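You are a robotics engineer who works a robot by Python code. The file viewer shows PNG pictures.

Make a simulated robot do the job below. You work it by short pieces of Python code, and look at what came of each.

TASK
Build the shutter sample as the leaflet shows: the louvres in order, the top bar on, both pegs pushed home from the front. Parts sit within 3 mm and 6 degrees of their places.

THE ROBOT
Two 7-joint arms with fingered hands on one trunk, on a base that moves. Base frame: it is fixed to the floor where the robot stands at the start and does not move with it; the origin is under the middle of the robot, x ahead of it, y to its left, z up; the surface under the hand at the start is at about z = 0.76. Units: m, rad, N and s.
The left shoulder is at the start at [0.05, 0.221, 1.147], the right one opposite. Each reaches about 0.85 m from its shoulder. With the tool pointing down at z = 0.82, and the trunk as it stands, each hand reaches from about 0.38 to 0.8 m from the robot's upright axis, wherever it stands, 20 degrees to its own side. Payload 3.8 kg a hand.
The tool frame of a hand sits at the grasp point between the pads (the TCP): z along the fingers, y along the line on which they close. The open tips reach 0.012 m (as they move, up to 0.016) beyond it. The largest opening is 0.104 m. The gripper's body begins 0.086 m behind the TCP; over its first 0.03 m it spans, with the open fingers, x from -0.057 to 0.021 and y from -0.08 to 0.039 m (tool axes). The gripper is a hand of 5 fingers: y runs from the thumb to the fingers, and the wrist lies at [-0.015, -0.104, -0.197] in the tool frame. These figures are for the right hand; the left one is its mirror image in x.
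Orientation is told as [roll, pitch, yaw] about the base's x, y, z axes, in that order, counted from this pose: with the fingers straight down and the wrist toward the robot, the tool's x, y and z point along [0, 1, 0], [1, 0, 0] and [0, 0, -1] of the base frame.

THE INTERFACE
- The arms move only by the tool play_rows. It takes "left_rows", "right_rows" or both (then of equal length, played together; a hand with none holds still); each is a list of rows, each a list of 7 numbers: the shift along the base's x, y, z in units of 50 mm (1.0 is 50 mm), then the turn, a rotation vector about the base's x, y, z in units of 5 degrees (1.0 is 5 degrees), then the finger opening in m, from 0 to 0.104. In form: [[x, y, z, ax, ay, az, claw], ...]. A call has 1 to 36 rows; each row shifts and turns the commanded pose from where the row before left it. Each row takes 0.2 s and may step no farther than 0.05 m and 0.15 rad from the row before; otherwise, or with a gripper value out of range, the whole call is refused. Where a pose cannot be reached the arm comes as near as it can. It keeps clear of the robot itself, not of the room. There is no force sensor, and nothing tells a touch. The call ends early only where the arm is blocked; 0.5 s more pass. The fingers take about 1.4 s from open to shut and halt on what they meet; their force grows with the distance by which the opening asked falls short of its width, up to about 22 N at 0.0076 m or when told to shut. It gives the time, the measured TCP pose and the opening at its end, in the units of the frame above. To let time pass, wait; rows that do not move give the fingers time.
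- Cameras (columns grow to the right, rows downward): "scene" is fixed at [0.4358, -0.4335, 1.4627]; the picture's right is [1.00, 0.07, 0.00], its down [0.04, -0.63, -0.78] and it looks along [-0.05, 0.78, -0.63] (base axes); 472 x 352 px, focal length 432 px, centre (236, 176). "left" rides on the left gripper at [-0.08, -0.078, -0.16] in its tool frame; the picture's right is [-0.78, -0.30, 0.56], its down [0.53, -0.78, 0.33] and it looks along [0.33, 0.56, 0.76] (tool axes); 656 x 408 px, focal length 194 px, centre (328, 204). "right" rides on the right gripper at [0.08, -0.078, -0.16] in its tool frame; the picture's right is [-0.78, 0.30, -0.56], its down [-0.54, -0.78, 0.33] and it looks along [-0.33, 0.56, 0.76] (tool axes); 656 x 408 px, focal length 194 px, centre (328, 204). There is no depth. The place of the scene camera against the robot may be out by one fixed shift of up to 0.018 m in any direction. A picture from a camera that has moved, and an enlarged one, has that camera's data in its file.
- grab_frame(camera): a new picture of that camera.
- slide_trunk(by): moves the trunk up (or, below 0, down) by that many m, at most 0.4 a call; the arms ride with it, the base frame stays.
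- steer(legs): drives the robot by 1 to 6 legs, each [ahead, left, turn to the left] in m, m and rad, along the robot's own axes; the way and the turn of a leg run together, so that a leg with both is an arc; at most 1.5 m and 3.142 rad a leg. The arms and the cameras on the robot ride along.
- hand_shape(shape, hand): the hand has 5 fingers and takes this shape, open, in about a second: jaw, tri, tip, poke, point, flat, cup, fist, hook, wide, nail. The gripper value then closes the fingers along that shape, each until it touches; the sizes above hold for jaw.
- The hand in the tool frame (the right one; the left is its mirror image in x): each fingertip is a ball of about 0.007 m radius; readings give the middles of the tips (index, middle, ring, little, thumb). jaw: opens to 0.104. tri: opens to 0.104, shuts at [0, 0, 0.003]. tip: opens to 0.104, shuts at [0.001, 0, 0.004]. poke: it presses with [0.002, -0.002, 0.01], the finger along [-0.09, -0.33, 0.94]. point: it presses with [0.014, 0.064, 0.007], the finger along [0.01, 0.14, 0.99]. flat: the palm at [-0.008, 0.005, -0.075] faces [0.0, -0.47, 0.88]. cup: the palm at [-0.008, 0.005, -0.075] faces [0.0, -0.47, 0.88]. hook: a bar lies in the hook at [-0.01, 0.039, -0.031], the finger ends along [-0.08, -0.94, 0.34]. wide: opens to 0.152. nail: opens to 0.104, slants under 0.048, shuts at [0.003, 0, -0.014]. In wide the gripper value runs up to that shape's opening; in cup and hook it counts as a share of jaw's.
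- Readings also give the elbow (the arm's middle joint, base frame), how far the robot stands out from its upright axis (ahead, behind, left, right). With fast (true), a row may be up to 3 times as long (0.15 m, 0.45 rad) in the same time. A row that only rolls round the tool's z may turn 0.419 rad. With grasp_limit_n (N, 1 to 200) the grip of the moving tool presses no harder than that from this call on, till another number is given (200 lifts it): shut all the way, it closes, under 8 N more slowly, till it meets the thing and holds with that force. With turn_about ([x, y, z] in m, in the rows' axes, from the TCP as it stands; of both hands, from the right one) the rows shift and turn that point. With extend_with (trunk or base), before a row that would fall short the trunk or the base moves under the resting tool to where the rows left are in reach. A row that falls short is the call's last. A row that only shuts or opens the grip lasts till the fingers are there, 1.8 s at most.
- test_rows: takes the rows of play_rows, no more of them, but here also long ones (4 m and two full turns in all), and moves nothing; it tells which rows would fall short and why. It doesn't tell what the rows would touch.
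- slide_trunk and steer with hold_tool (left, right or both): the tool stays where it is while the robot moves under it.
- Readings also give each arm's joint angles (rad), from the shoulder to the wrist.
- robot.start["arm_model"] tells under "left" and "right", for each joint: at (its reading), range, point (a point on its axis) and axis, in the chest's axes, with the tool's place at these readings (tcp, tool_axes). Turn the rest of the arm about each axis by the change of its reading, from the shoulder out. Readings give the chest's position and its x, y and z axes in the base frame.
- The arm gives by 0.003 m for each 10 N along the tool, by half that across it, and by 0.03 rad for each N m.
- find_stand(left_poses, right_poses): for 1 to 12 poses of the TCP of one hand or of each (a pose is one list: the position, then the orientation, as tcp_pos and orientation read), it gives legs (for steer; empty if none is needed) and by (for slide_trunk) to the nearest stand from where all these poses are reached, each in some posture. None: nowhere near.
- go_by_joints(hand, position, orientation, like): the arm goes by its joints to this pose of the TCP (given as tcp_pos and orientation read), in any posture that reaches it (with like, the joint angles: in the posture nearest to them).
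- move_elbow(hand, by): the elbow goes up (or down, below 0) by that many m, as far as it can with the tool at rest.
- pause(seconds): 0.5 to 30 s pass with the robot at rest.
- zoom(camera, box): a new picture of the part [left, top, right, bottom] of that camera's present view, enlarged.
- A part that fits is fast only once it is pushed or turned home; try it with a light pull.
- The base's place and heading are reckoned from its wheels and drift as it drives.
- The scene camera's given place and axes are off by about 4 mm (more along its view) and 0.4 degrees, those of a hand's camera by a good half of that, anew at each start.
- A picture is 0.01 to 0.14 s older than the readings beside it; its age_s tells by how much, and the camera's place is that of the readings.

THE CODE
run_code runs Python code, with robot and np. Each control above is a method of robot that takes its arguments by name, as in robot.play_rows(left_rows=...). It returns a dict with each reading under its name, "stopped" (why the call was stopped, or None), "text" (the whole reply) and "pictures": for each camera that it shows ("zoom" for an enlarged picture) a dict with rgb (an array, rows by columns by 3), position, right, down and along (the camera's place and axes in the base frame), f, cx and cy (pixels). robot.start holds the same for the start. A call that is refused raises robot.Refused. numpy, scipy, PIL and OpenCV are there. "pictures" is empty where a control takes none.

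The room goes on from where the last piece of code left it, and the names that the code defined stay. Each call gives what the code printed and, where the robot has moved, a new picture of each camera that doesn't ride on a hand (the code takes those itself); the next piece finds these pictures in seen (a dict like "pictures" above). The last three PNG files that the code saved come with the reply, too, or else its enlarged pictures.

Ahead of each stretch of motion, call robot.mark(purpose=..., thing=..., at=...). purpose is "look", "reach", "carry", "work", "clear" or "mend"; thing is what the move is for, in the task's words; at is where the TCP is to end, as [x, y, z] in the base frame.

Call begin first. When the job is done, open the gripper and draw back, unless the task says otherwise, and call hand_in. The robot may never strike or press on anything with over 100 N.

Request:
begin()

```text
The code runs in /workdir/runs/start0.
time: 0.0
left_tcp_pos: [0.3957, 0.4375, 1.0775]
left_orientation: [-0.001, -0.001, 0.0]
left_opening: 0.1037
left_shape: jaw
left_fingertips: [[-0.0056, 0.0576, 0.004], [0.0106, 0.0585, 0.0036], [0.0272, 0.0599, -0.0005], [0.0429, 0.0564, -0.0187], [0.0007, -0.0596, 0.0024]]
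left_joint angles: [0.367, 0.953, 0.63, 2.114, 1.131, -1.946, 0.14]
left_elbow: [0.1079, 0.4711, 0.9985]
right_tcp_pos: [0.4274, 0.0521, 1.0654]
right_orientation: [0.001, 0.001, -0.002]
right_opening: 0.1037
right_shape: jaw
right_fingertips: [[0.0055, 0.0572, 0.0031], [-0.011, 0.0588, 0.0037], [-0.0281, 0.0591, -0.0004], [-0.0425, 0.0564, -0.0202], [0.0002, -0.0589, 0.0022]]
right_joint angles: [1.792, 0.305, -1.297, 1.974, -2.047, 1.841, -1.614]
right_elbow: [0.3369, -0.2821, 1.1748]
trunk travel left (down, up): [-0.225, 0.231]
robot x, y, heading: [-0.0015, -0.001, 0.002]
stands out: [0.504, 0.316, 0.537, 0.343]
chest position: [0.0116, -0.0001, 1.1538]
chest axes: [[0.99, 0.0, -0.1411], [0.0, 1.0, -0.0001], [0.1411, 0.0001, 0.99]]
at 0 s; pictures: scene
```

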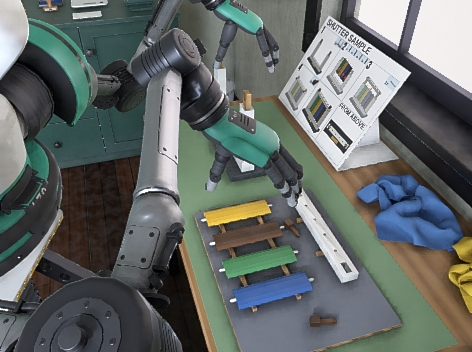

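```python
import numpy as np, json
from PIL import Image
def save(p,name,scale=1):
    im=Image.fromarray(np.asarray(p['rgb']).astype(np.uint8))
    if scale!=1: im=im.resize((int(im.width*scale),int(im.height*scale)),Image.LANCZOS)
    im.save(name)
z=robot.zoom(camera='scene',box=[270,10,420,175])
print(z.keys(), z['pictures'].keys())
p=z['pictures']['zoom']; print({k:(v if k!='rgb' else v.shape) for k,v in p.items()})
save(p,'leaf.png')
L=robot.grab_frame(camera='left'); R=robot.grab_frame(camera='right')
save(L['pictures']['left'],'left.png',1.5); save(R['pictures']['right'],'right.png',1.5)
print(robot.start.keys())
print(robot.start['arm_model'])
```

```text
dict_keys(['stopped', 'text', '2.13 times; it has an f, cx and cy of its own', 'pictures']) dict_keys(['zoom'])
{'position': array([ 0.4358, -0.4335,  1.4627]), 'right': array([0.9976, 0.0695, 0.    ]), 'down': array([ 0.0437, -0.6268, -0.778 ]), 'along': array([-0.0541,  0.7761, -0.6283]), 'f': 921.6, 'cx': 3.5, 'cy': 354.1, 'age_s': 0.044, 'rgb': (352, 472, 3)}
dict_keys(['stopped', 'text', 'time', 'left_tcp_pos', 'left_orientation', 'left_opening', 'left_shape', 'left_fingertips', 'left_joint angles', 'left_elbow', 'right_tcp_pos', 'right_orientation', 'right_opening', 'right_shape', 'right_fingertips', 'right_joint angles', 'right_elbow', 'trunk travel left (down, up)', 'robot x, y, heading', 'stands out', 'chest position', 'chest axes', 'pictures', 'arm_model'])
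{'left': {'at': [0.36704, 0.95225, 0.62971, 2.11412, 1.13045, -1.94657, 0.13928], 'range': [[-1.15192, 2.96706], [-0.40143, 2.56563], [-2.56563, 2.56563], [0.03491, 2.51327], [-2.86234, 2.86234], [-2.00713, 2.00713], [-3.00197, 3.00197]], 'point': [[0.0397, 0.1519, 0.0002], [0.0397, 0.221, 0.0003], [0.058, 0.2923, -0.0472], [0.1177, 0.469, -0.1359], [0.1729, 0.4813, -0.0427], [0.26, 0.4526, 0.1606], [0.2989, 0.4525, 0.1218]], 'axis': [[0.0, -1.0, -0.0001], [0.9333, 0.0, 0.3591], [-0.2082, -0.8148, 0.5411], [0.7861, -0.4686, -0.403], [-0.3905, 0.1289, -0.9115], [-0.0983, -0.9903, -0.098], [-0.7081, 0.0004, 0.7061]], 'slides': [False, False, False, False, False, False, False], 'tcp': [0.3911, 0.4375, -0.02], 'tool_axes': [[0.0002, 1.0, -0.0004], [0.9901, -0.0002, 0.1406], [0.1406, -0.0004, -0.9901]]}, 'right': {'at': [1.79228, 0.30543, -1.2973, 1.97432, -2.04657, 1.84185, -1.61443], 'range': [[-1.15192, 2.96706], [-0.40143, 2.56563], [-2.56563, 2.56563], [0.03491, 2.51327], [-2.86234, 2.86234], [-2.00713, 2.00713], [-3.00197, 3.00197]], 'point': [[0.0397, -0.1522, 0.0002], [0.0397, -0.2212, 0.0002], [0.1212, -0.2476, 0.0186], [0.318, -0.2819, 0.0711], [0.3291, -0.1784, 0.1036], [0.2933, 0.0363, 0.1524], [0.3323, 0.0363, 0.1135]], 'axis': [[0.0, -1.0, -0.0001], [0.2199, 0.0001, -0.9755], [0.9304, -0.3007, 0.2097], [-0.291, -0.2578, 0.9213], [-0.1602, 0.9625, 0.2187], [-0.7052, 0.0434, -0.7076], [0.7083, 0.0002, -0.7059]], 'slides': [False, False, False, False, False, False, False], 'tcp': [0.4245, 0.0513, -0.0282], 'tool_axes': [[-0.0003, 1.0, 0.0], [0.99, 0.0003, 0.1409], [0.1409, 0.0, -0.99]]}}
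at 0 s; pictures: leaf.png, left.png, right.png
```

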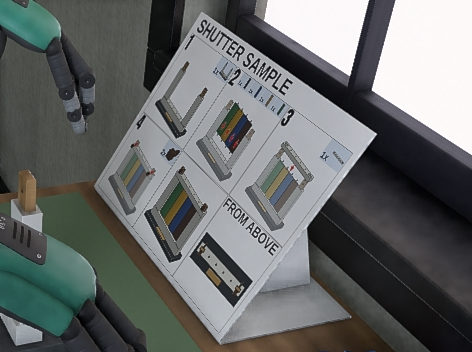

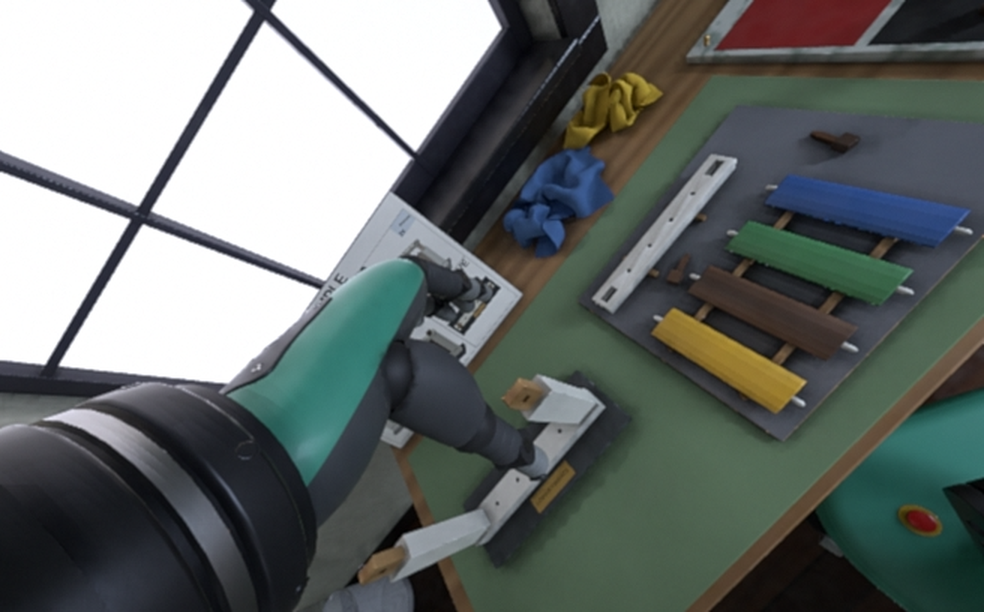

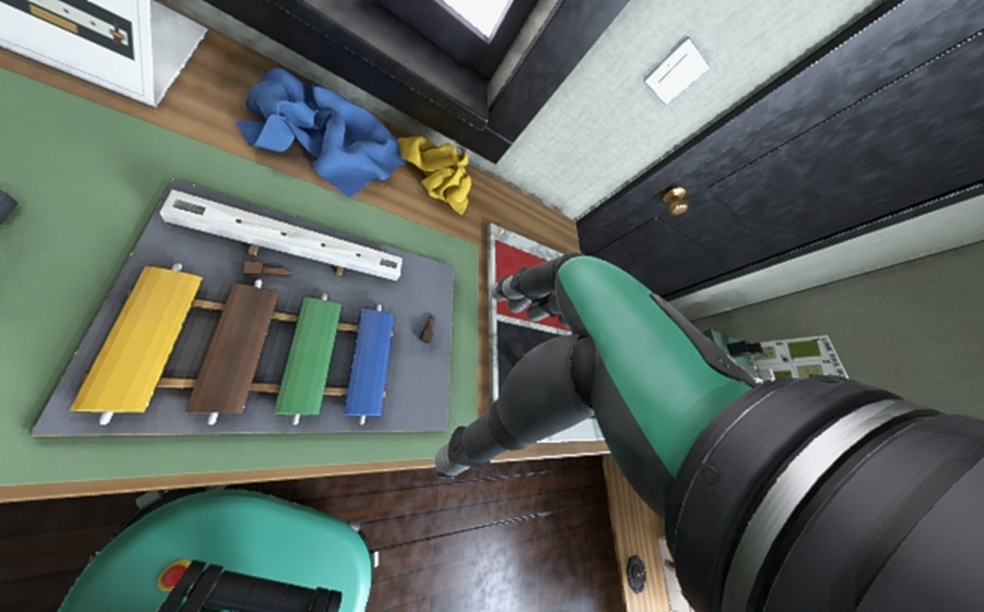

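```python
for i,b in enumerate([[305,20,385,100],[280,60,360,140],[325,70,405,170]]):
    z=robot.zoom(camera='scene',box=b); save(z['pictures']['zoom'],f'z{i}.png',2)
```

```text
at 0 s; pictures: z0.png, z1.png, z2.png
```

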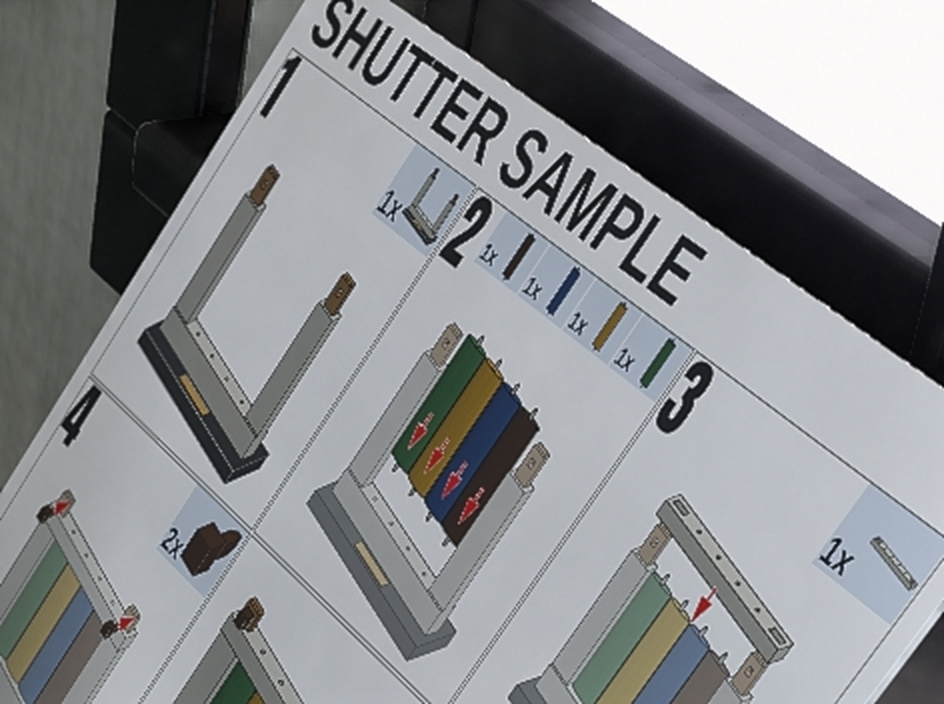

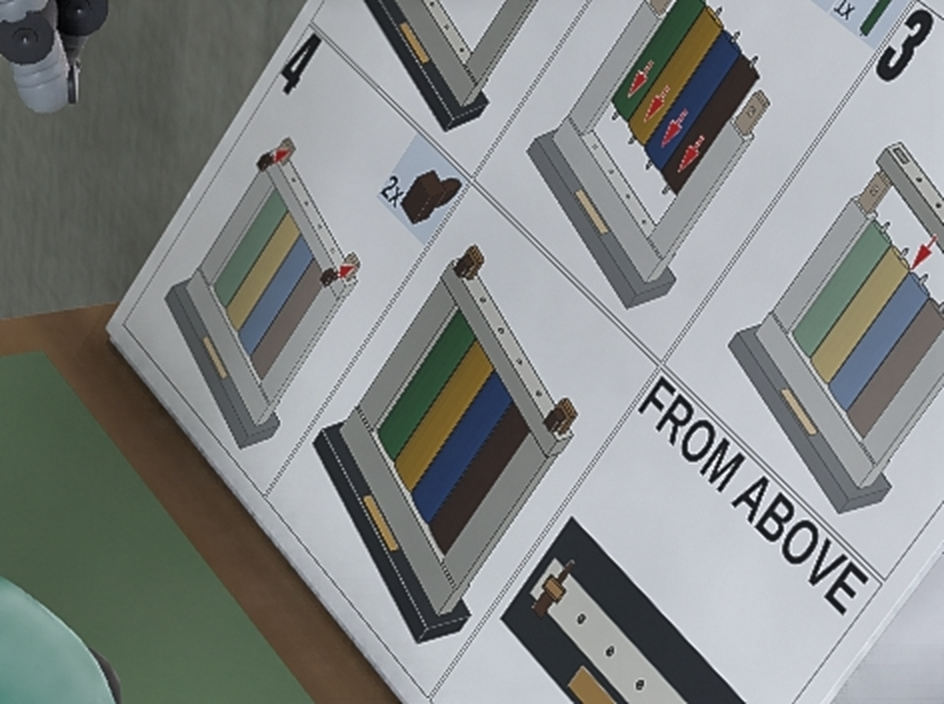

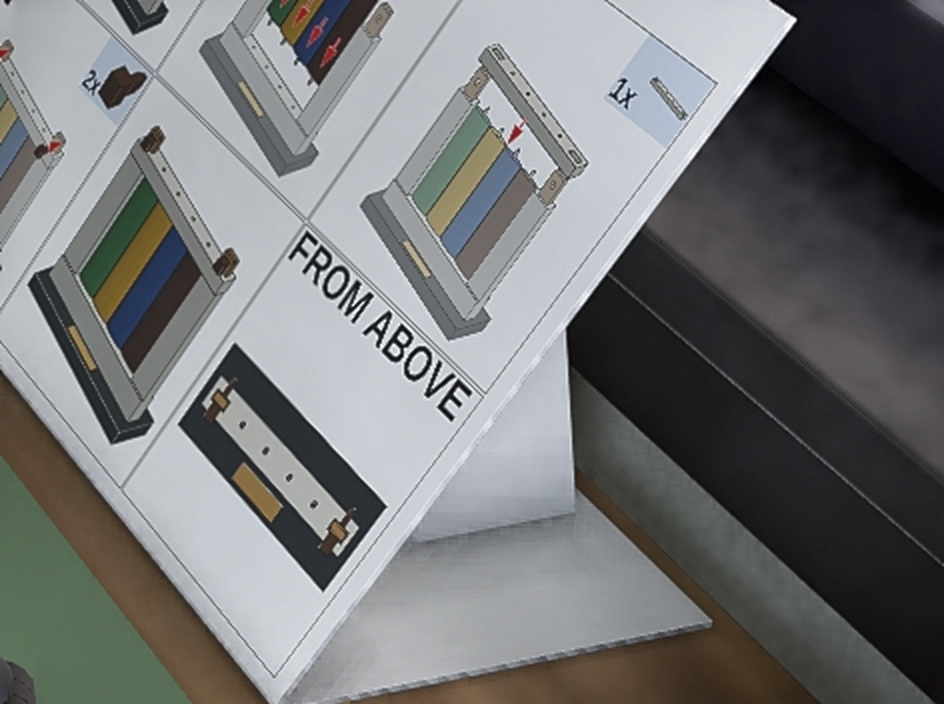

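```python
import cv2
def cam_of(p): return dict(o=np.array(p['position'],float),r=np.array(p['right'],float),d=np.array(p['down'],float),a=np.array(p['along'],float),f=p['f'],cx=p['cx'],cy=p['cy'])
def ray(c,u,v):
    if 'o' not in c: c=cam_of(c)
    w=c['a']+c['r']*(u-c['cx'])/c['f']+c['d']*(v-c['cy'])/c['f']; return w/np.linalg.norm(w)
def hit(c,u,v,z):
    if 'o' not in c: c=cam_of(c)
    w=ray(c,u,v); return c['o']+w*(z-c['o'][2])/w[2]
def proj(c,P):
    if 'o' not in c: c=cam_of(c)
    q=np.asarray(P,float)-c['o']; zz=q@c['a']; return np.stack([c['cx']+c['f']*(q@c['r'])/zz, c['cy']+c['f']*(q@c['d'])/zz],-1)
def mosaic(camera,box,S=6):
    # returns a picture dict at S times magnification
    base=robot.grab_frame(camera=camera)['pictures'][camera]
    H,W=base['rgb'].shape[:2]
    tw,th=W/S,H/S
    x0,y0,x1,y1=box
    out=np.zeros((int((y1-y0)*S),int((x1-x0)*S),3),np.uint8)
    f=base['f']*S; cx=(base['cx']-x0)*S; cy=(base['cy']-y0)*S
    ys=np.arange(y0,y1,th-3); xs=np.arange(x0,x1,tw-3)
    for y in ys:
        for x in xs:
            xx=min(x,W-tw); yy=min(y,H-th)
            p=robot.zoom(camera=camera,box=[int(xx),int(yy),int(xx)+int(tw),int(yy)+int(th)])['pictures']['zoom']
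            s=f/p['f']
            M=np.array([[s,0,cx-s*p['cx']+0.5*s-0.5],[0,s,cy-s*p['cy']+0.5*s-0.5]])
            w=cv2.warpAffine(np.asarray(p['rgb']).astype(np.uint8),M,(out.shape[1],out.shape[0]),flags=cv2.INTER_LINEAR)
            m=np.zeros(p['rgb'].shape[:2],np.uint8); m[2:-2,2:-2]=255
            m=cv2.warpAffine(m,M,(out.shape[1],out.shape[0]),flags=cv2.INTER_NEAREST)
            out[m>0]=w[m>0]
    d=dict(base); d.update(rgb=out,f=f,cx=cx,cy=cy); return d
lm=mosaic('scene',[272,12,416,176])
save(lm,'leafm.png')
```

```text
at 0 s; pictures: leafm.png
```

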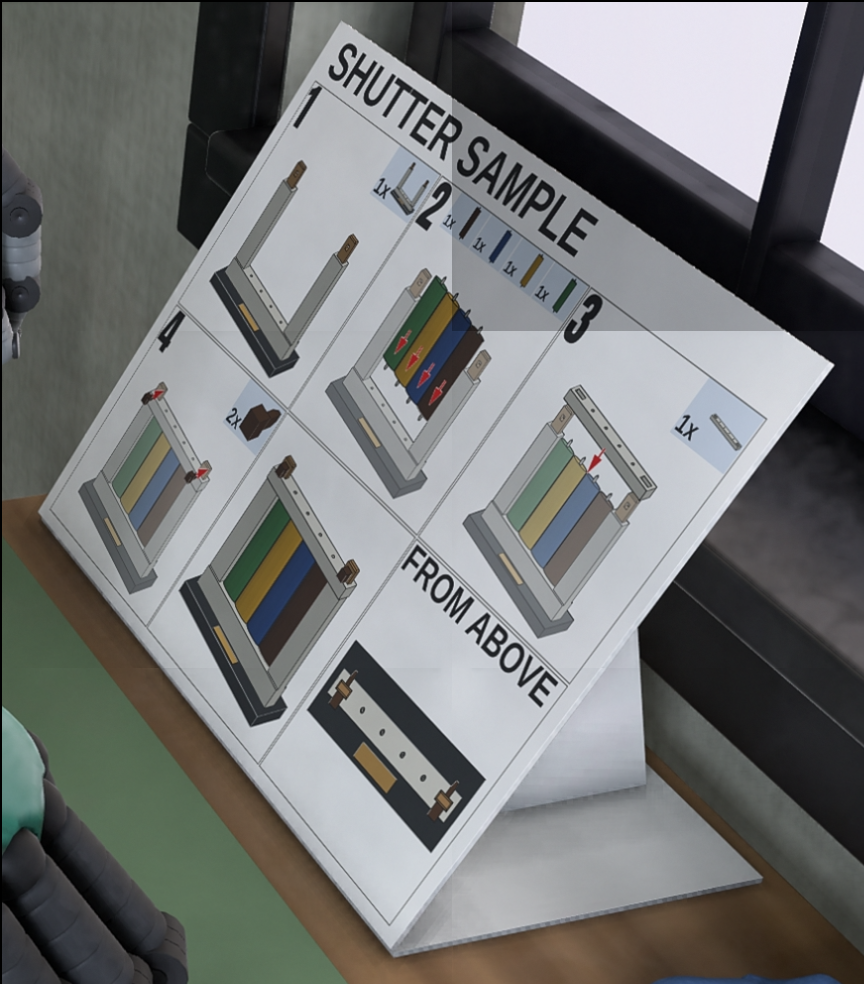

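```python
src=np.float32([[342,21],[833,365],[392,955],[38,513]]); W,H=1400,1100
M=cv2.getPerspectiveTransform(src,np.float32([[0,0],[W,0],[W,H],[0,H]]))
Image.fromarray(cv2.warpPerspective(lm['rgb'],M,(W,H),flags=cv2.INTER_CUBIC)).save('leafr.png')
tm=mosaic('scene',[190,180,406,352])
save(tm,'tray.png')
fm=mosaic('left',[220,220,440,408],S=5)
save(fm,'frame.png')
```

```text
at 0 s; pictures: leafr.png, tray.png, frame.png
```

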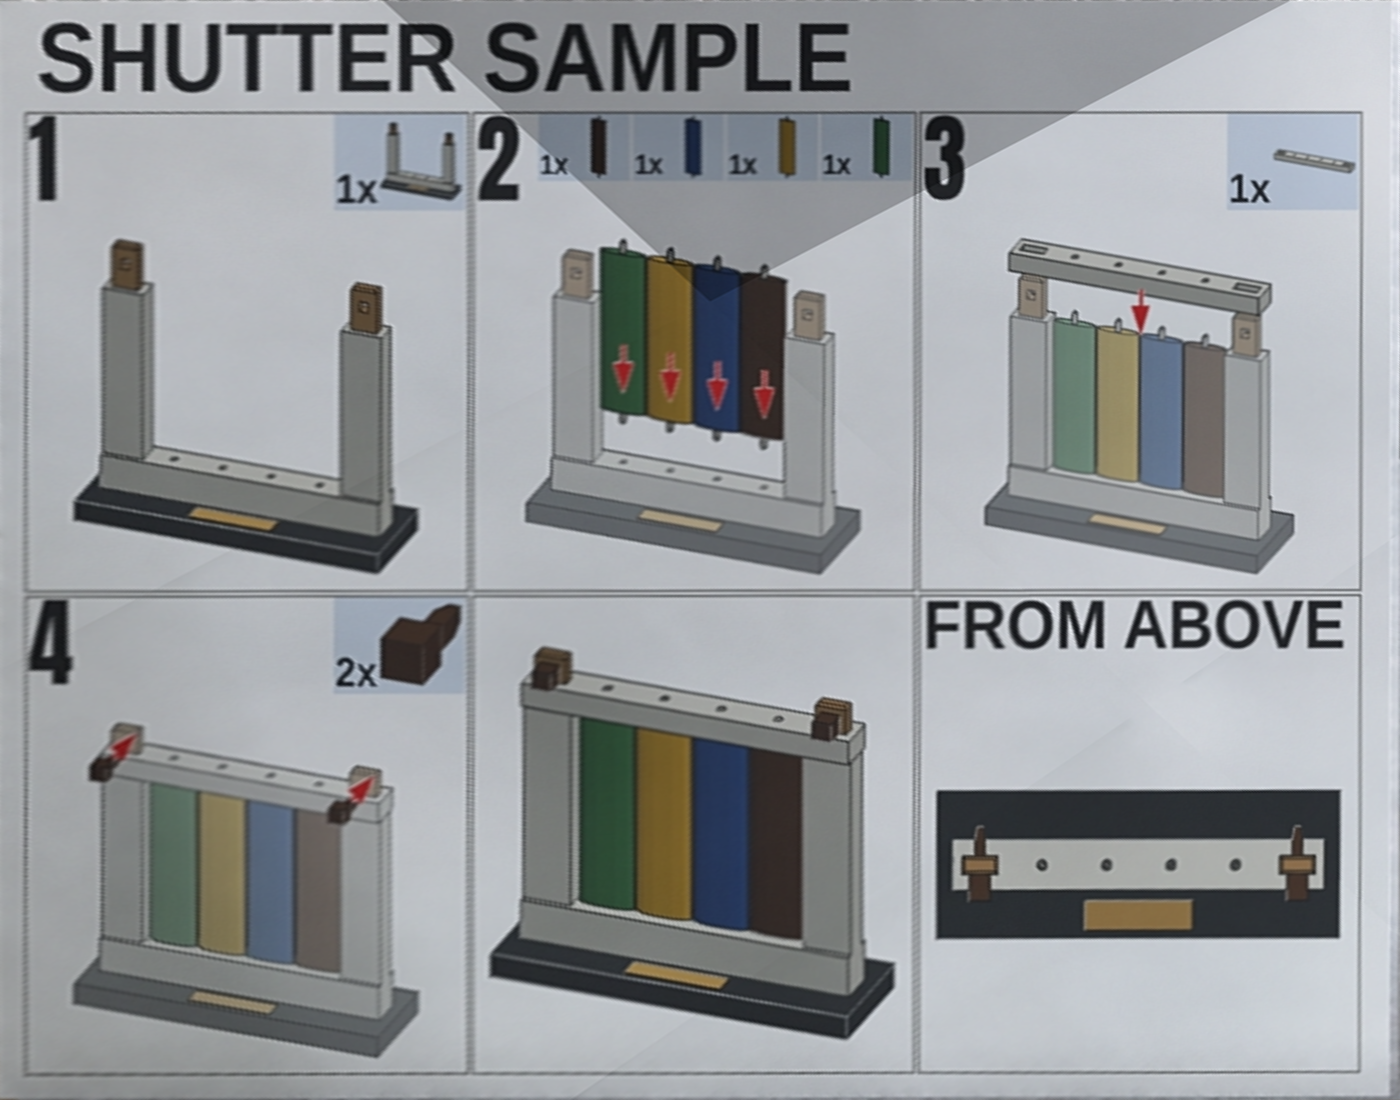

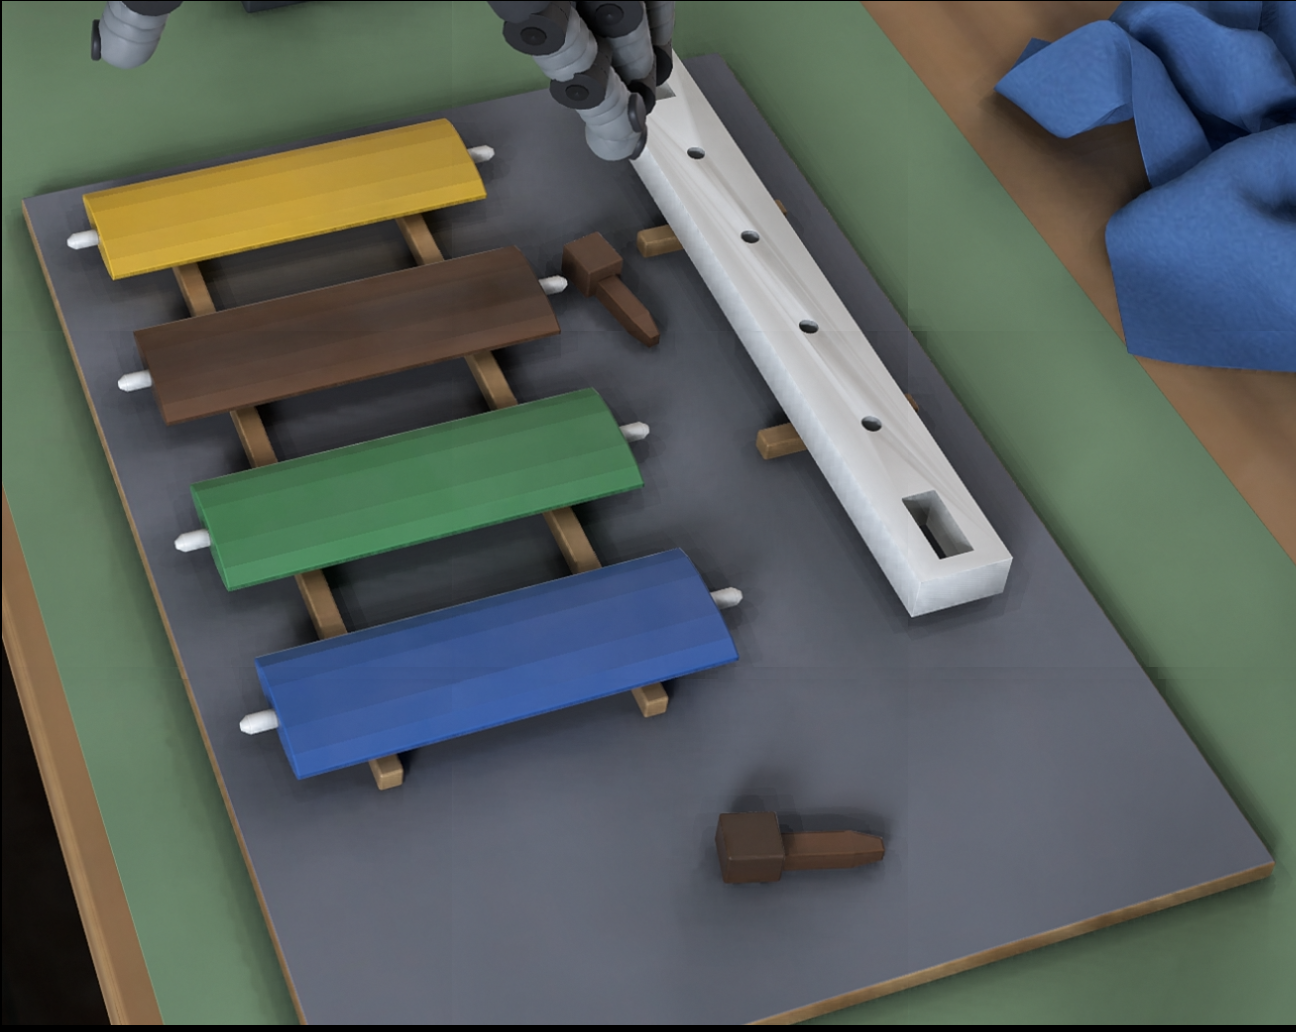

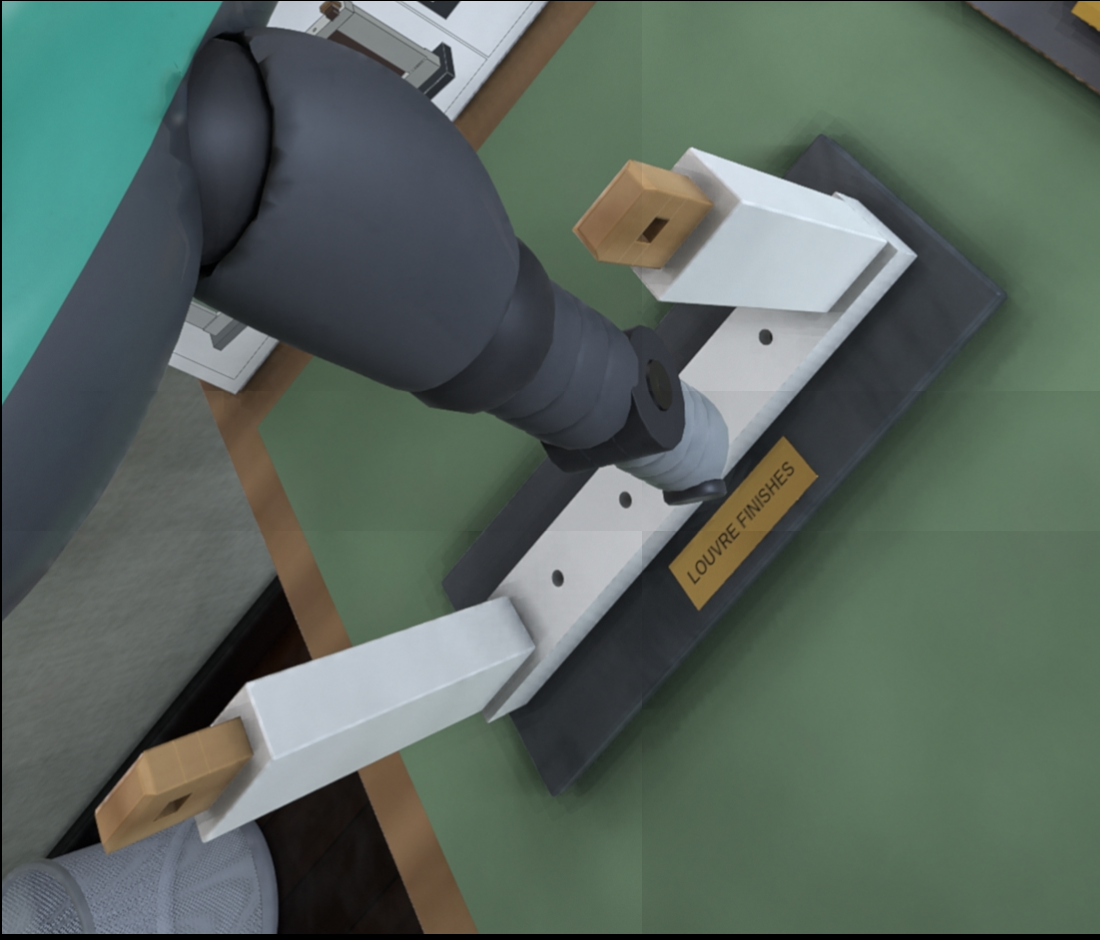

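```python
tl=mosaic('left',[380,60,656,300],S=5); save(tl,'trayL.png')
tr=mosaic('right',[0,110,310,300],S=5); save(tr,'trayR.png')
fs=mosaic('scene',[195,40,290,190],S=6); save(fs,'frameS.png')
for n,p in [('tl',tl),('tr',tr),('fm',fm)]: print(n,p['position'],p['right'],p['down'],p['along'],p['f'],p['cx'],p['cy'])
```

```text
tl [0.3186 0.3573 1.2368] [-0.2983 -0.7756 -0.5564] [-0.7765  0.5361 -0.3313] [ 0.5551  0.3332 -0.7621] 972.5 -260.0 720.0
tr [0.351  0.1322 1.2233] [ 0.2959 -0.7756  0.5575] [-0.7771 -0.5348 -0.3317] [ 0.5555 -0.3351 -0.761 ] 972.5 1640.0 470.0
fm [0.3186 0.3573 1.2368] [-0.2983 -0.7756 -0.5564] [-0.7765  0.5361 -0.3313] [ 0.5551  0.3332 -0.7621] 972.5 540.0 -80.0
at 0 s; pictures: trayL.png, trayR.png, frameS.png
```

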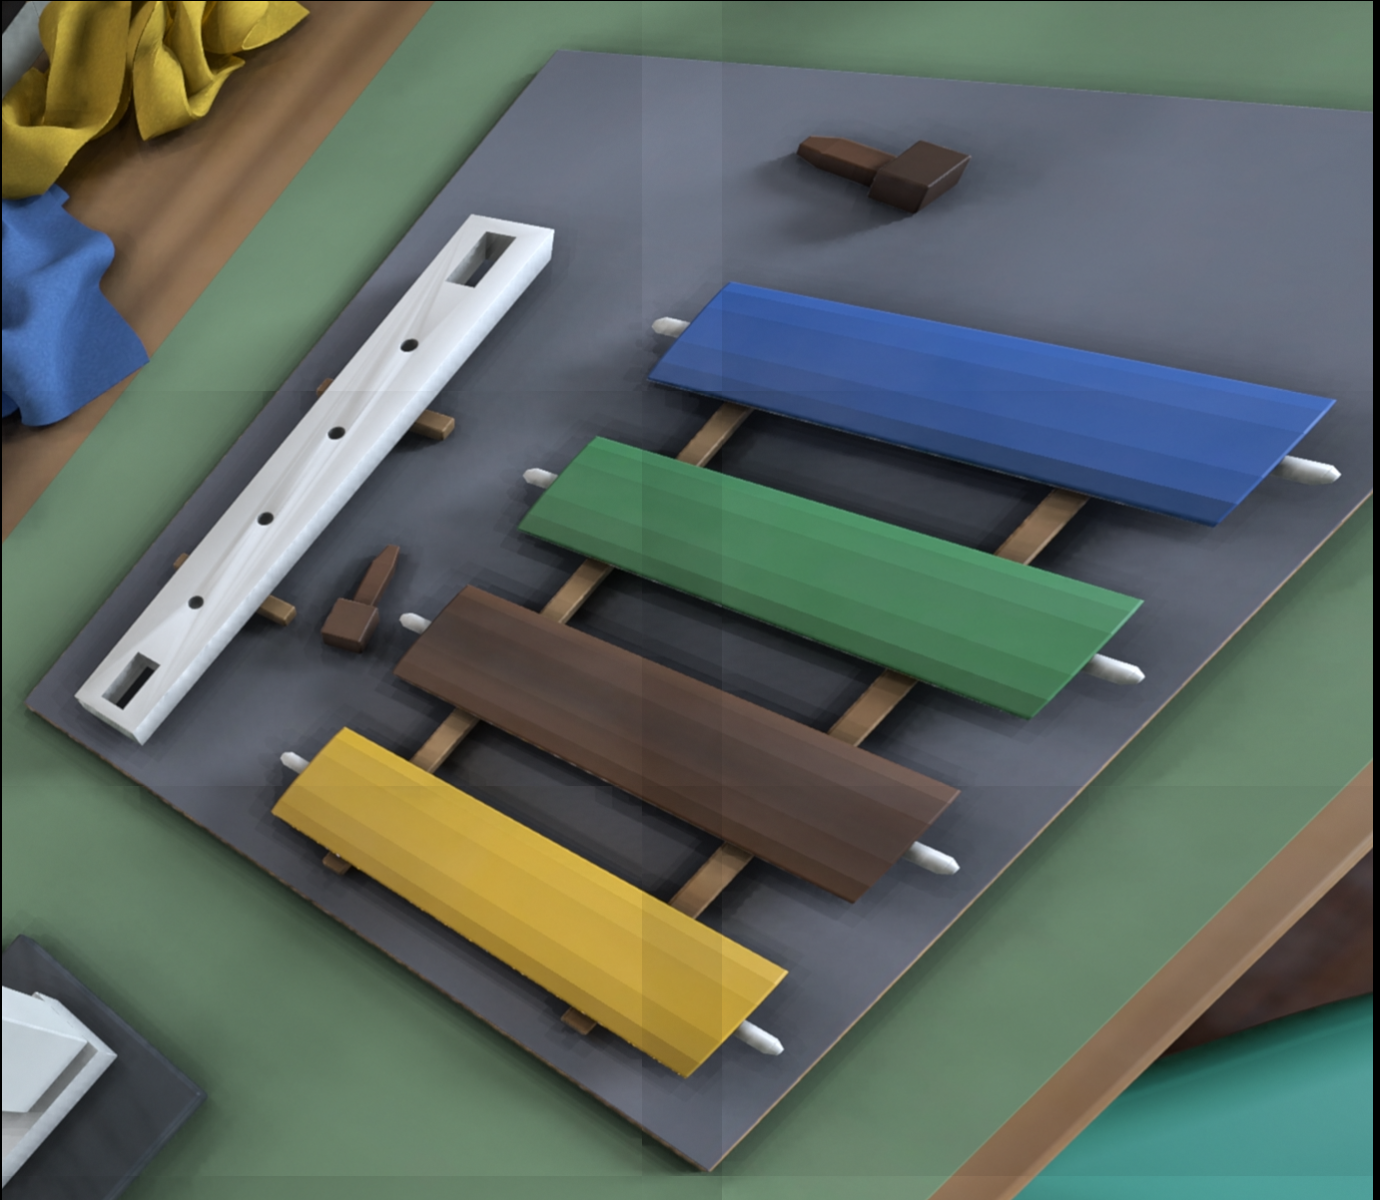

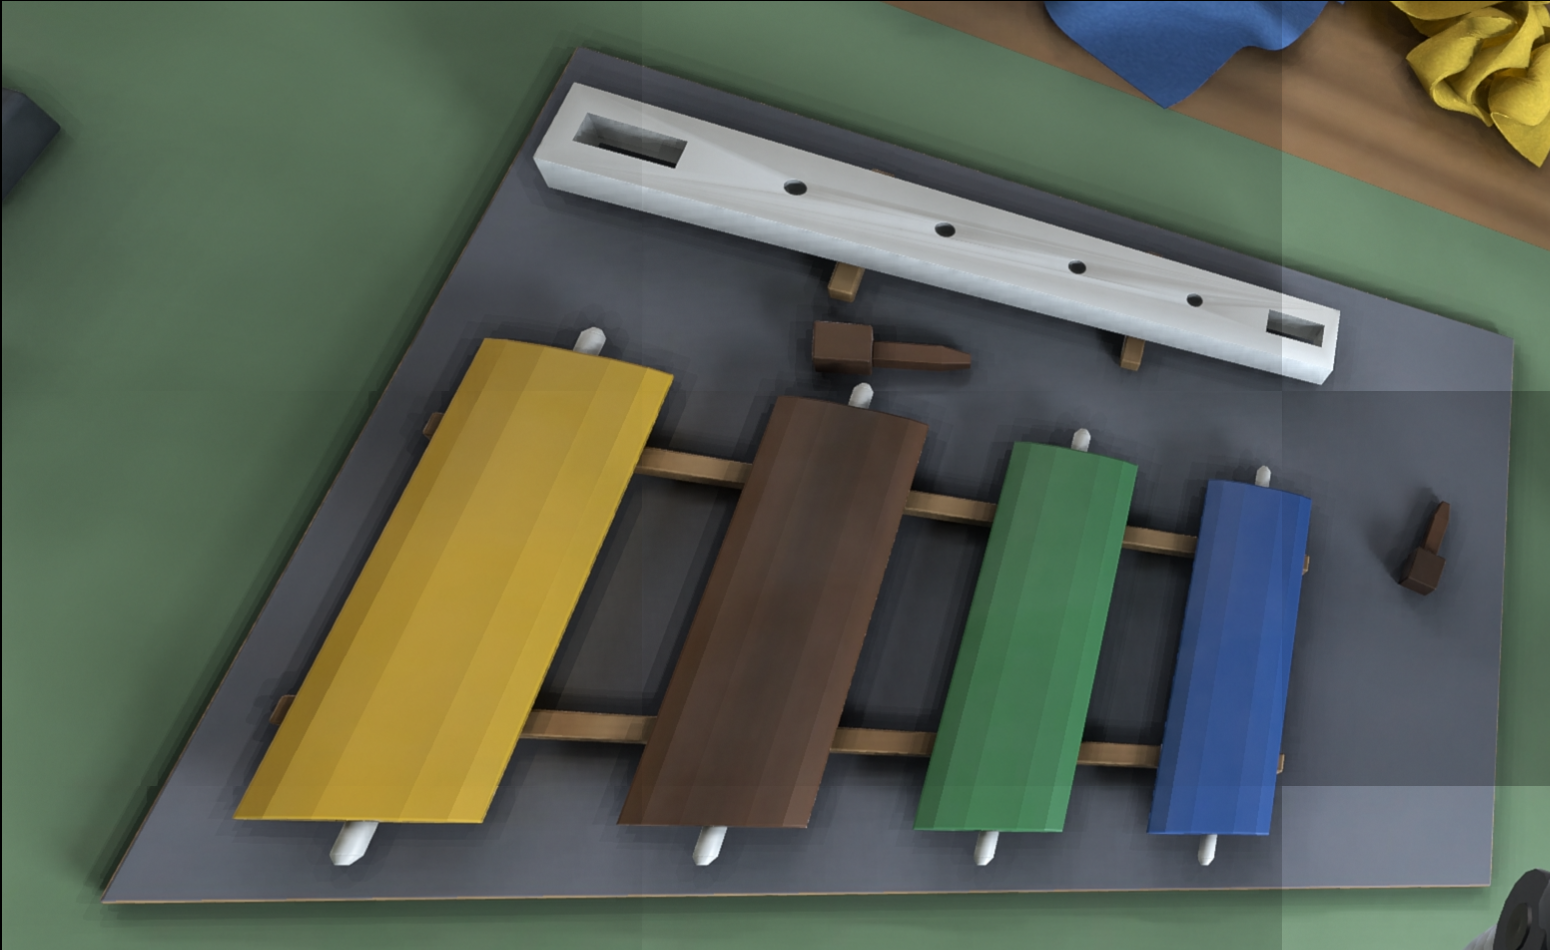

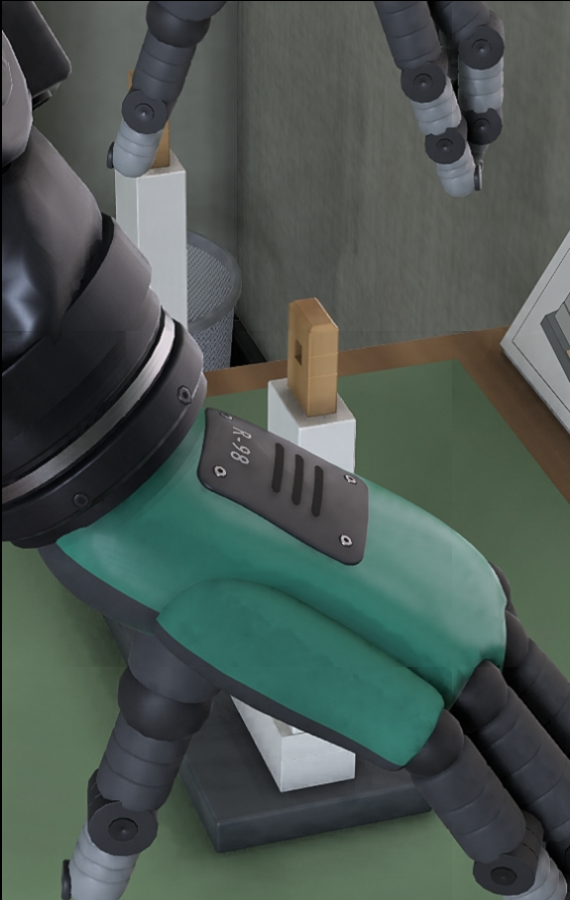

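```python
from scipy.optimize import least_squares
from scipy.spatial.transform import Rotation as Rot
np.set_printoptions(precision=4,suppress=True,linewidth=160)
def tri(obs):
    A=np.zeros((3,3));b=np.zeros(3)
    for c,(u,v) in obs:
        if 'o' not in c: c=cam_of(c)
        w=ray(c,u,v); Pm=np.eye(3)-np.outer(w,w); A+=Pm; b+=Pm@c['o']
    X=np.linalg.solve(A,b)
    return X,[np.round(proj(c,X)-np.array(uv),1) for c,uv in obs]
pts={
'h1':dict(S=(696,153),L=(196,602),R=(795,187)),
'h2':dict(S=(750,237),L=(265,518),R=(945,230)),
'h3':dict(S=(808,326),L=(336,433),R=(1077,267)),
'h4':dict(S=(871,424),L=(409,345),R=(1194,300)),
'yN':dict(S=(68,242),L=(782,1050),R=(340,860)),
'brN':dict(S=(118,384),L=(958,869),R=(703,861)),
'gN':dict(S=(175,544),L=(1144,677),R=(982,862)),
'blN':dict(S=(240,725),L=(1340,476),R=(1205,862)),
'yF':dict(S=(494,152),L=(282,757),R=(596,331)),
'brF':dict(S=(567,283),L=(401,619),R=(864,386)),
'gF':dict(S=(649,430),L=(524,475),R=(1083,431)),
'blF':dict(S=(742,595),L=(652,325),R=(1264,468)),
'tNL':dict(S=(23,201),L=(709,1169),R=(103,901)),
'tFL':dict(S=(720,55),L=(27,707),R=(579,47)),
'tFR':dict(S=(1274,862),L=(558,50),R=(1514,338)),
'bRN':dict(S=(919,580),L=(554,230),R=(1334,363)),
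'bRF':dict(S=(1012,558),L=(471,214),R=(1340,311)),
'bLF':dict(L=(76,695),R=(575,83)),
'bLN':dict(L=(137,729),R=(534,156)),
'y_NL':dict(S=(83,196),L=(688,1076),R=(234,818)),
'y_NR':dict(S=(113,277),L=(788,971),R=(483,822)),
'y_FL':dict(S=(446,118),L=(273,812),R=(485,339)),
'y_FR':dict(S=(486,196),L=(345,727),R=(674,375)),
'bl_NL':dict(S=(256,659),L=(1216,524),R=(1147,832)),
'bl_NR':dict(S=(299,777),L=(1336,400),R=(1269,834)),
'bl_FL':dict(S=(681,548),L=(649,379),R=(1209,481)),
'bl_FR':dict(S=(738,657),L=(728,282),R=(1311,498)),
}
cams=dict(S=cam_of(tm),L=cam_of(tl),R=cam_of(tr))
for k,o in pts.items():
    X,e=tri([(cams[c],uv) for c,uv in o.items()]); print(k,X,e)
```

```text
h1 [0.5498 0.3152 0.7842] [array([  9. , -12.6]), array([0.3, 7.7]), array([12.8, 12.2])]
h2 [0.5674 0.2698 0.7847] [array([ 10.1, -12.6]), array([0.8, 8.3]), array([10.3, 10.5])]
h3 [0.5848 0.2247 0.7855] [array([ 10.9, -12.5]), array([0.7, 8.2]), array([8. , 9.6])]
h4 [0.6024 0.1794 0.7859] [array([ 11.9, -13.1]), array([0.4, 8.9]), array([7.2, 9.1])]
yN [0.3093 0.2606 0.7714] [array([ 1.8, -8.7]), array([-9.8,  5.8]), array([25.9,  8. ])]
brN [0.3373 0.1894 0.7721] [array([ 3.4, -7.5]), array([-10. ,   6.8]), array([15.6,  7.7])]
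gN [0.3652 0.1185 0.7733] [array([ 4.8, -7. ]), array([-10.4,   8.6]), array([11.2,  7. ])]
blN [0.3929 0.0482 0.7744] [array([ 6.2, -6.2]), array([-11.3,   9.1]), array([7.7, 7. ])]
yF [0.4714 0.3255 0.7687] [array([ 5.5, -9.5]), array([-1.5,  6.9]), array([16.3, 10.1])]
brF [0.4991 0.2543 0.7697] [array([ 6.6, -9.6]), array([-1.7,  7.4]), array([11.7,  8.8])]
gF [0.5268 0.1832 0.7707] [array([ 8.4, -9.5]), array([-1.2,  8. ]), array([8.2, 7.5])]
blF [0.5544 0.1125 0.7721] [array([ 9.9, -9.3]), array([-0.9,  8.5]), array([6.1, 6.4])]
tNL [0.2851 0.2973 0.7558] [array([-0.2, -8.1]), array([-7.8,  5.4]), array([32.3,  4. ])]
tFL [0.5672 0.4101 0.7538] [array([  5.9, -11.5]), array([-1.8,  4.3]), array([14.8, 15.8])]
tFR [0.7124 0.0335 0.7614] [array([ 16.4, -14.5]), array([0.7, 8.1]), array([3.1, 7.6])]
bRN [0.6111 0.1119 0.7881] [array([ 15.4, -14.1]), array([-2.3,  6.7]), array([ 3.7, 12.4])]
bRF [0.6423 0.1238 0.7867] [array([ 13.8, -13.5]), array([1.1, 8.9]), array([5. , 8.1])]
bLF [0.5364 0.381  0.7994] [array([0.7, 0.8]), array([ 0.8, -1. ])]
bLN [0.5043 0.3667 0.8038] [array([0.4, 0.5]), array([ 0.5, -0.5])]
y_NL [0.3114 0.2861 0.7709] [array([ 0.8, -8.2]), array([-7.4,  5.9]), array([28.6,  6. ])]
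y_NR [0.3285 0.2428 0.7711] [array([ 1.8, -7.1]), array([-6.9,  6.1]), array([19.5,  5.6])]
y_FL [0.4518 0.3422 0.7707] [array([ 4.7, -9.7]), array([-2.5,  6.4]), array([19.5, 11.7])]
y_FR [0.469  0.2986 0.7706] [array([  7.4, -10.3]), array([-1.6,  7.4]), array([14.8, 11.3])]
bl_NL [0.3954 0.0739 0.7733] [array([ 4.3, -6.1]), array([-8.9,  8.9]), array([8.7, 5. ])]
bl_NR [0.4123 0.0307 0.7742] [array([ 5.8, -5.6]), array([-8.6,  9. ]), array([6.7, 5.3])]
bl_FL [0.5346 0.1294 0.7731] [array([ 7.7, -8.5]), array([-2.7,  7.4]), array([6.5, 6.8])]
bl_FR [0.5519 0.0868 0.774 ] [array([ 12.4, -10.5]), array([-1.3,  9.2]), array([5.7, 7.8])]
at 0 s; pictures: none, as the robot has not moved
```

```python
def adj(c,e,toolR=None):
    # e: 3 shift (camera axes), 3 rotation (camera axes)
    B=np.stack([c['r'],c['d'],c['a']],1)
    U,_,Vt=np.linalg.svd(B); B=U@Vt
    B2=B@Rot.from_rotvec(e[3:6]).as_matrix()
    d=dict(c); d.update(o=c['o']+B@e[:3],r=B2[:,0],d=B2[:,1],a=B2[:,2]); return d
names=list(pts)
X0=np.array([tri([(cams[c],uv) for c,uv in pts[k].items()])[0] for k in names])
groups=[['h1','h2','h3','h4','bRN','bRF','bLF','bLN'],['yN','brN','gN','blN','yF','brF','gF','blF'],['tNL','tFL','tFR']]
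def res(x):
    E=dict(S=x[:6],L=x[6:12],R=x[12:18]); X=x[18:].reshape(-1,3); r=[]
    C={c:adj(cams[c],E[c]) for c in E}
    for i,k in enumerate(names):
        for c,uv in pts[k].items(): r+=list((proj(C[c],X[i])-uv)/(1.0 if k[0]=='h' else 2.0))
    r+=list(E['S'][:3]/0.010)+list(E['S'][3:]/0.005)
    for c in 'LR': r+=list(E[c][:3]/0.002)+list(E[c][3:]/0.003)
    for g in groups:
        zs=np.array([X[names.index(k),2] for k in g]); r+=list((zs-zs.mean())/0.0003)
    return np.array(r)
sol=least_squares(res,np.r_[np.zeros(18),X0.ravel()],x_scale=0.001)
print(sol.cost); print(sol.x[:18].reshape(3,6))
XP=dict(zip(names,sol.x[18:].reshape(-1,3)))
for k in names: print(k,XP[k])
E=dict(S=sol.x[:6],L=sol.x[6:12],R=sol.x[12:18])
J=sol.jac; cov=np.linalg.inv(J.T@J); print(np.sqrt(np.diag(cov))[:24])
D=lambda a,b:np.linalg.norm(XP[a]-XP[b])
print('pitch',D('h1','h4')/3,'len',D('yN','yF'),D('blN','blF'),'w',D('y_NL','y_NR'),D('bl_NL','bl_NR'),'body',D('y_NL','y_FL'),D('bl_NL','bl_FL'),'bar',D('bRN','bLN'),D('bRN','bRF'))
```

```text
30.15399602596379
[[ 0.0012 -0.009  -0.0019  0.0058 -0.0004 -0.0062]
 [ 0.0004  0.0002  0.0007  0.0015 -0.0019  0.0004]
 [ 0.0004  0.0001 -0.0004  0.0011  0.0012  0.0017]]
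h1 [0.5464 0.3152 0.7986]
h2 [0.5639 0.2709 0.7985]
h3 [0.5813 0.2268 0.7985]
h4 [0.5989 0.1825 0.7984]
yN [0.3109 0.2619 0.7852]
brN [0.3384 0.1921 0.7851]
gN [0.3657 0.1227 0.7851]
blN [0.393  0.0536 0.7852]
yF [0.4692 0.3246 0.785 ]
brF [0.4966 0.2554 0.785 ]
gF [0.5242 0.1862 0.7849]
blF [0.5519 0.117  0.7849]
tNL [0.2874 0.2975 0.7715]
tFL [0.5629 0.4068 0.7715]
tFR [0.7089 0.0387 0.7716]
bRN [0.6078 0.1161 0.7986]
bRF [0.6386 0.1279 0.7985]
bLF [0.5379 0.3817 0.7985]
bLN [0.5071 0.3691 0.7986]
y_NL [0.313  0.2866 0.786 ]
y_NR [0.3299 0.2444 0.7853]
y_FL [0.4501 0.341  0.7867]
y_FR [0.4671 0.2987 0.7857]
bl_NL [0.3955 0.0791 0.785 ]
bl_NR [0.4122 0.0366 0.7852]
bl_FL [0.5324 0.1335 0.7855]
bl_FR [0.5495 0.0916 0.7855]
[0.003  0.0036 0.0068 0.0026 0.0027 0.0023 0.0017 0.0017 0.0015 0.0022 0.0024 0.0021 0.0016 0.0016 0.0015 0.0023 0.0024 0.0022 0.0027 0.0019 0.0047 0.0028
 0.0017 0.0047]
pitch 0.04759014934466119 len 0.17030903348469917 0.17110438738241035 w 0.04555057193568565 0.045644271586044845 body 0.14747701177459982 0.1473109031303049 bar 0.2722586049400217 0.032980785877735744
at 0 s; pictures: none, as the robot has not moved
```

```python
from PIL import ImageDraw
R0=np.array([[0,1,0],[1,0,0],[0,0,-1]],float).T
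def Rof(rpy): return Rot.from_euler('xyz',rpy).as_matrix()@R0
def rpy_of(R): return Rot.from_matrix(R@R0.T).as_euler('xyz')
def pose(st,h): return np.array(st[h+'_tcp_pos'],float),Rof(st[h+'_orientation'])
st=robot.start
def tips(st,h):
    p,R=pose(st,h); return p+np.array(st[h+'_fingertips'])@R.T
def crop(p,c,P,half=60,S=4,circles=(),marks=(),lines=(),grid=True,center=None):
    uv=proj(c,P) if center is None else np.array(center,float)
    x0,y0=int(uv[0])-half,int(uv[1])-half
    im=Image.fromarray(np.asarray(p['rgb']).astype(np.uint8)).crop((x0,y0,x0+2*half,y0+2*half)).resize((2*half*S,2*half*S),Image.BICUBIC)
    d=ImageDraw.Draw(im)
    T=lambda q:((q[0]-x0)*S,(q[1]-y0)*S)
    for Q,r in circles:
        w=Q-c['o']; w/=np.linalg.norm(w); a=np.cross(w,[0.3,0.2,1]); a/=np.linalg.norm(a); b=np.cross(w,a)
        for t in np.linspace(0,2*np.pi,28,endpoint=False):
            q=T(proj(c,Q+r*(a*np.cos(t)+b*np.sin(t)))); d.ellipse([q[0]-1,q[1]-1,q[0]+1,q[1]+1],fill=(255,0,0))
    for Q in marks:
        q=T(proj(c,Q)); d.line([q[0]-5,q[1],q[0]+5,q[1]],fill=(255,0,0)); d.line([q[0],q[1]-5,q[0],q[1]+5],fill=(255,0,0))
    for A,B in lines:
        d.line([T(proj(c,A)),T(proj(c,B))],fill=(255,0,255))
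    if grid:
        step=10 if half<=60 else (20 if half<=120 else 50)
        for g in range((x0//step+1)*step,x0+2*half,step):
            d.line([(g-x0)*S,0,(g-x0)*S,6],fill=(255,255,0)); 
            if g%(2*step)==0: d.text(((g-x0)*S-8,7),str(g),fill=(255,255,0))
        for g in range((y0//step+1)*step,y0+2*half,step):
            d.line([0,(g-y0)*S,6,(g-y0)*S],fill=(255,255,0)); 
            if g%(2*step)==0: d.text((8,(g-y0)*S-5),str(g),fill=(255,255,0))
    return im
def sheet(ims,name,cols=3):
    w=max(i.width for i in ims);h=max(i.height for i in ims); rows=(len(ims)+cols-1)//cols
    o=Image.new('RGB',(w*min(cols,len(ims)),h*rows))
    for k,i in enumerate(ims): o.paste(i,((k%cols)*w,(k//cols)*h))
    o.save(name)
sm=mosaic('scene',[190,30,330,220],S=6)
cS=adj(cam_of(sm),E['S'])
TL=tips(st,'left');TR=tips(st,'right')
circ=[(q,0.007) for q in list(TL)+list(TR)]
rm=mosaic('right',[270,160,400,340],S=5); cR=adj(cam_of(rm),E['R'])
cL=adj(cam_of(fm),E['L'])
ims=[crop(sm,cS,q,circles=circ,half=55) for q in [TL[0],TL[4],TR[1],TR[4]]]
ims+=[crop(rm,cR,TR[4],circles=circ,half=110,S=2),crop(fm,cL,TL[4],circles=circ,half=110,S=2)]
sheet(ims,'tips.png')
```

```text
at 0 s; pictures: tips.png
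```

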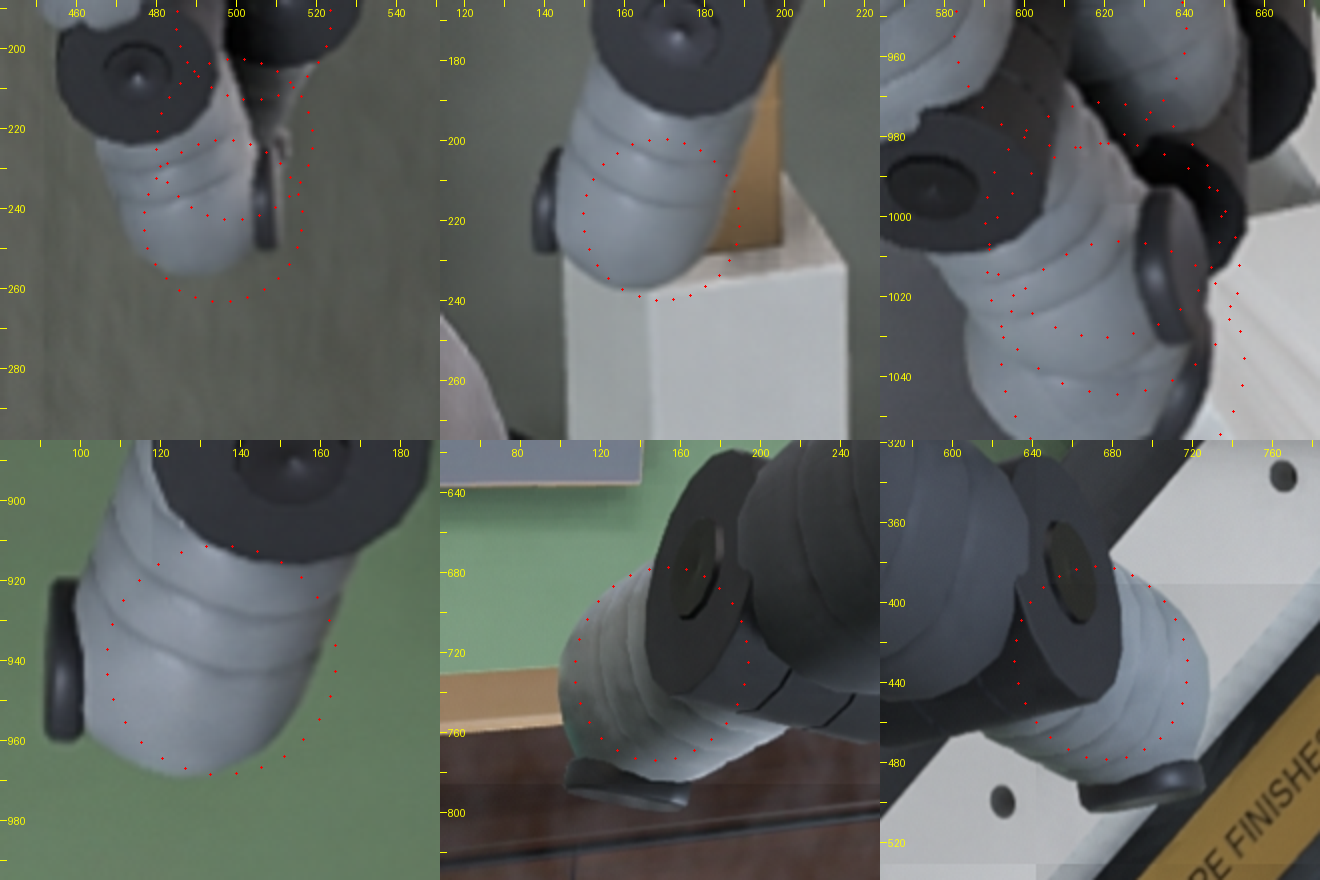

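```python
ims=[crop(fm,cL,None,center=c,half=80,S=3) for c in [(650,215),(860,235),(200,780)]]
ims+=[crop(fs,None,None,center=c,half=80,S=3) for c in [(310,365),(290,780),(150,140)]]
sheet(ims,'c.png')
```

```text
at 0 s; pictures: c.png
```

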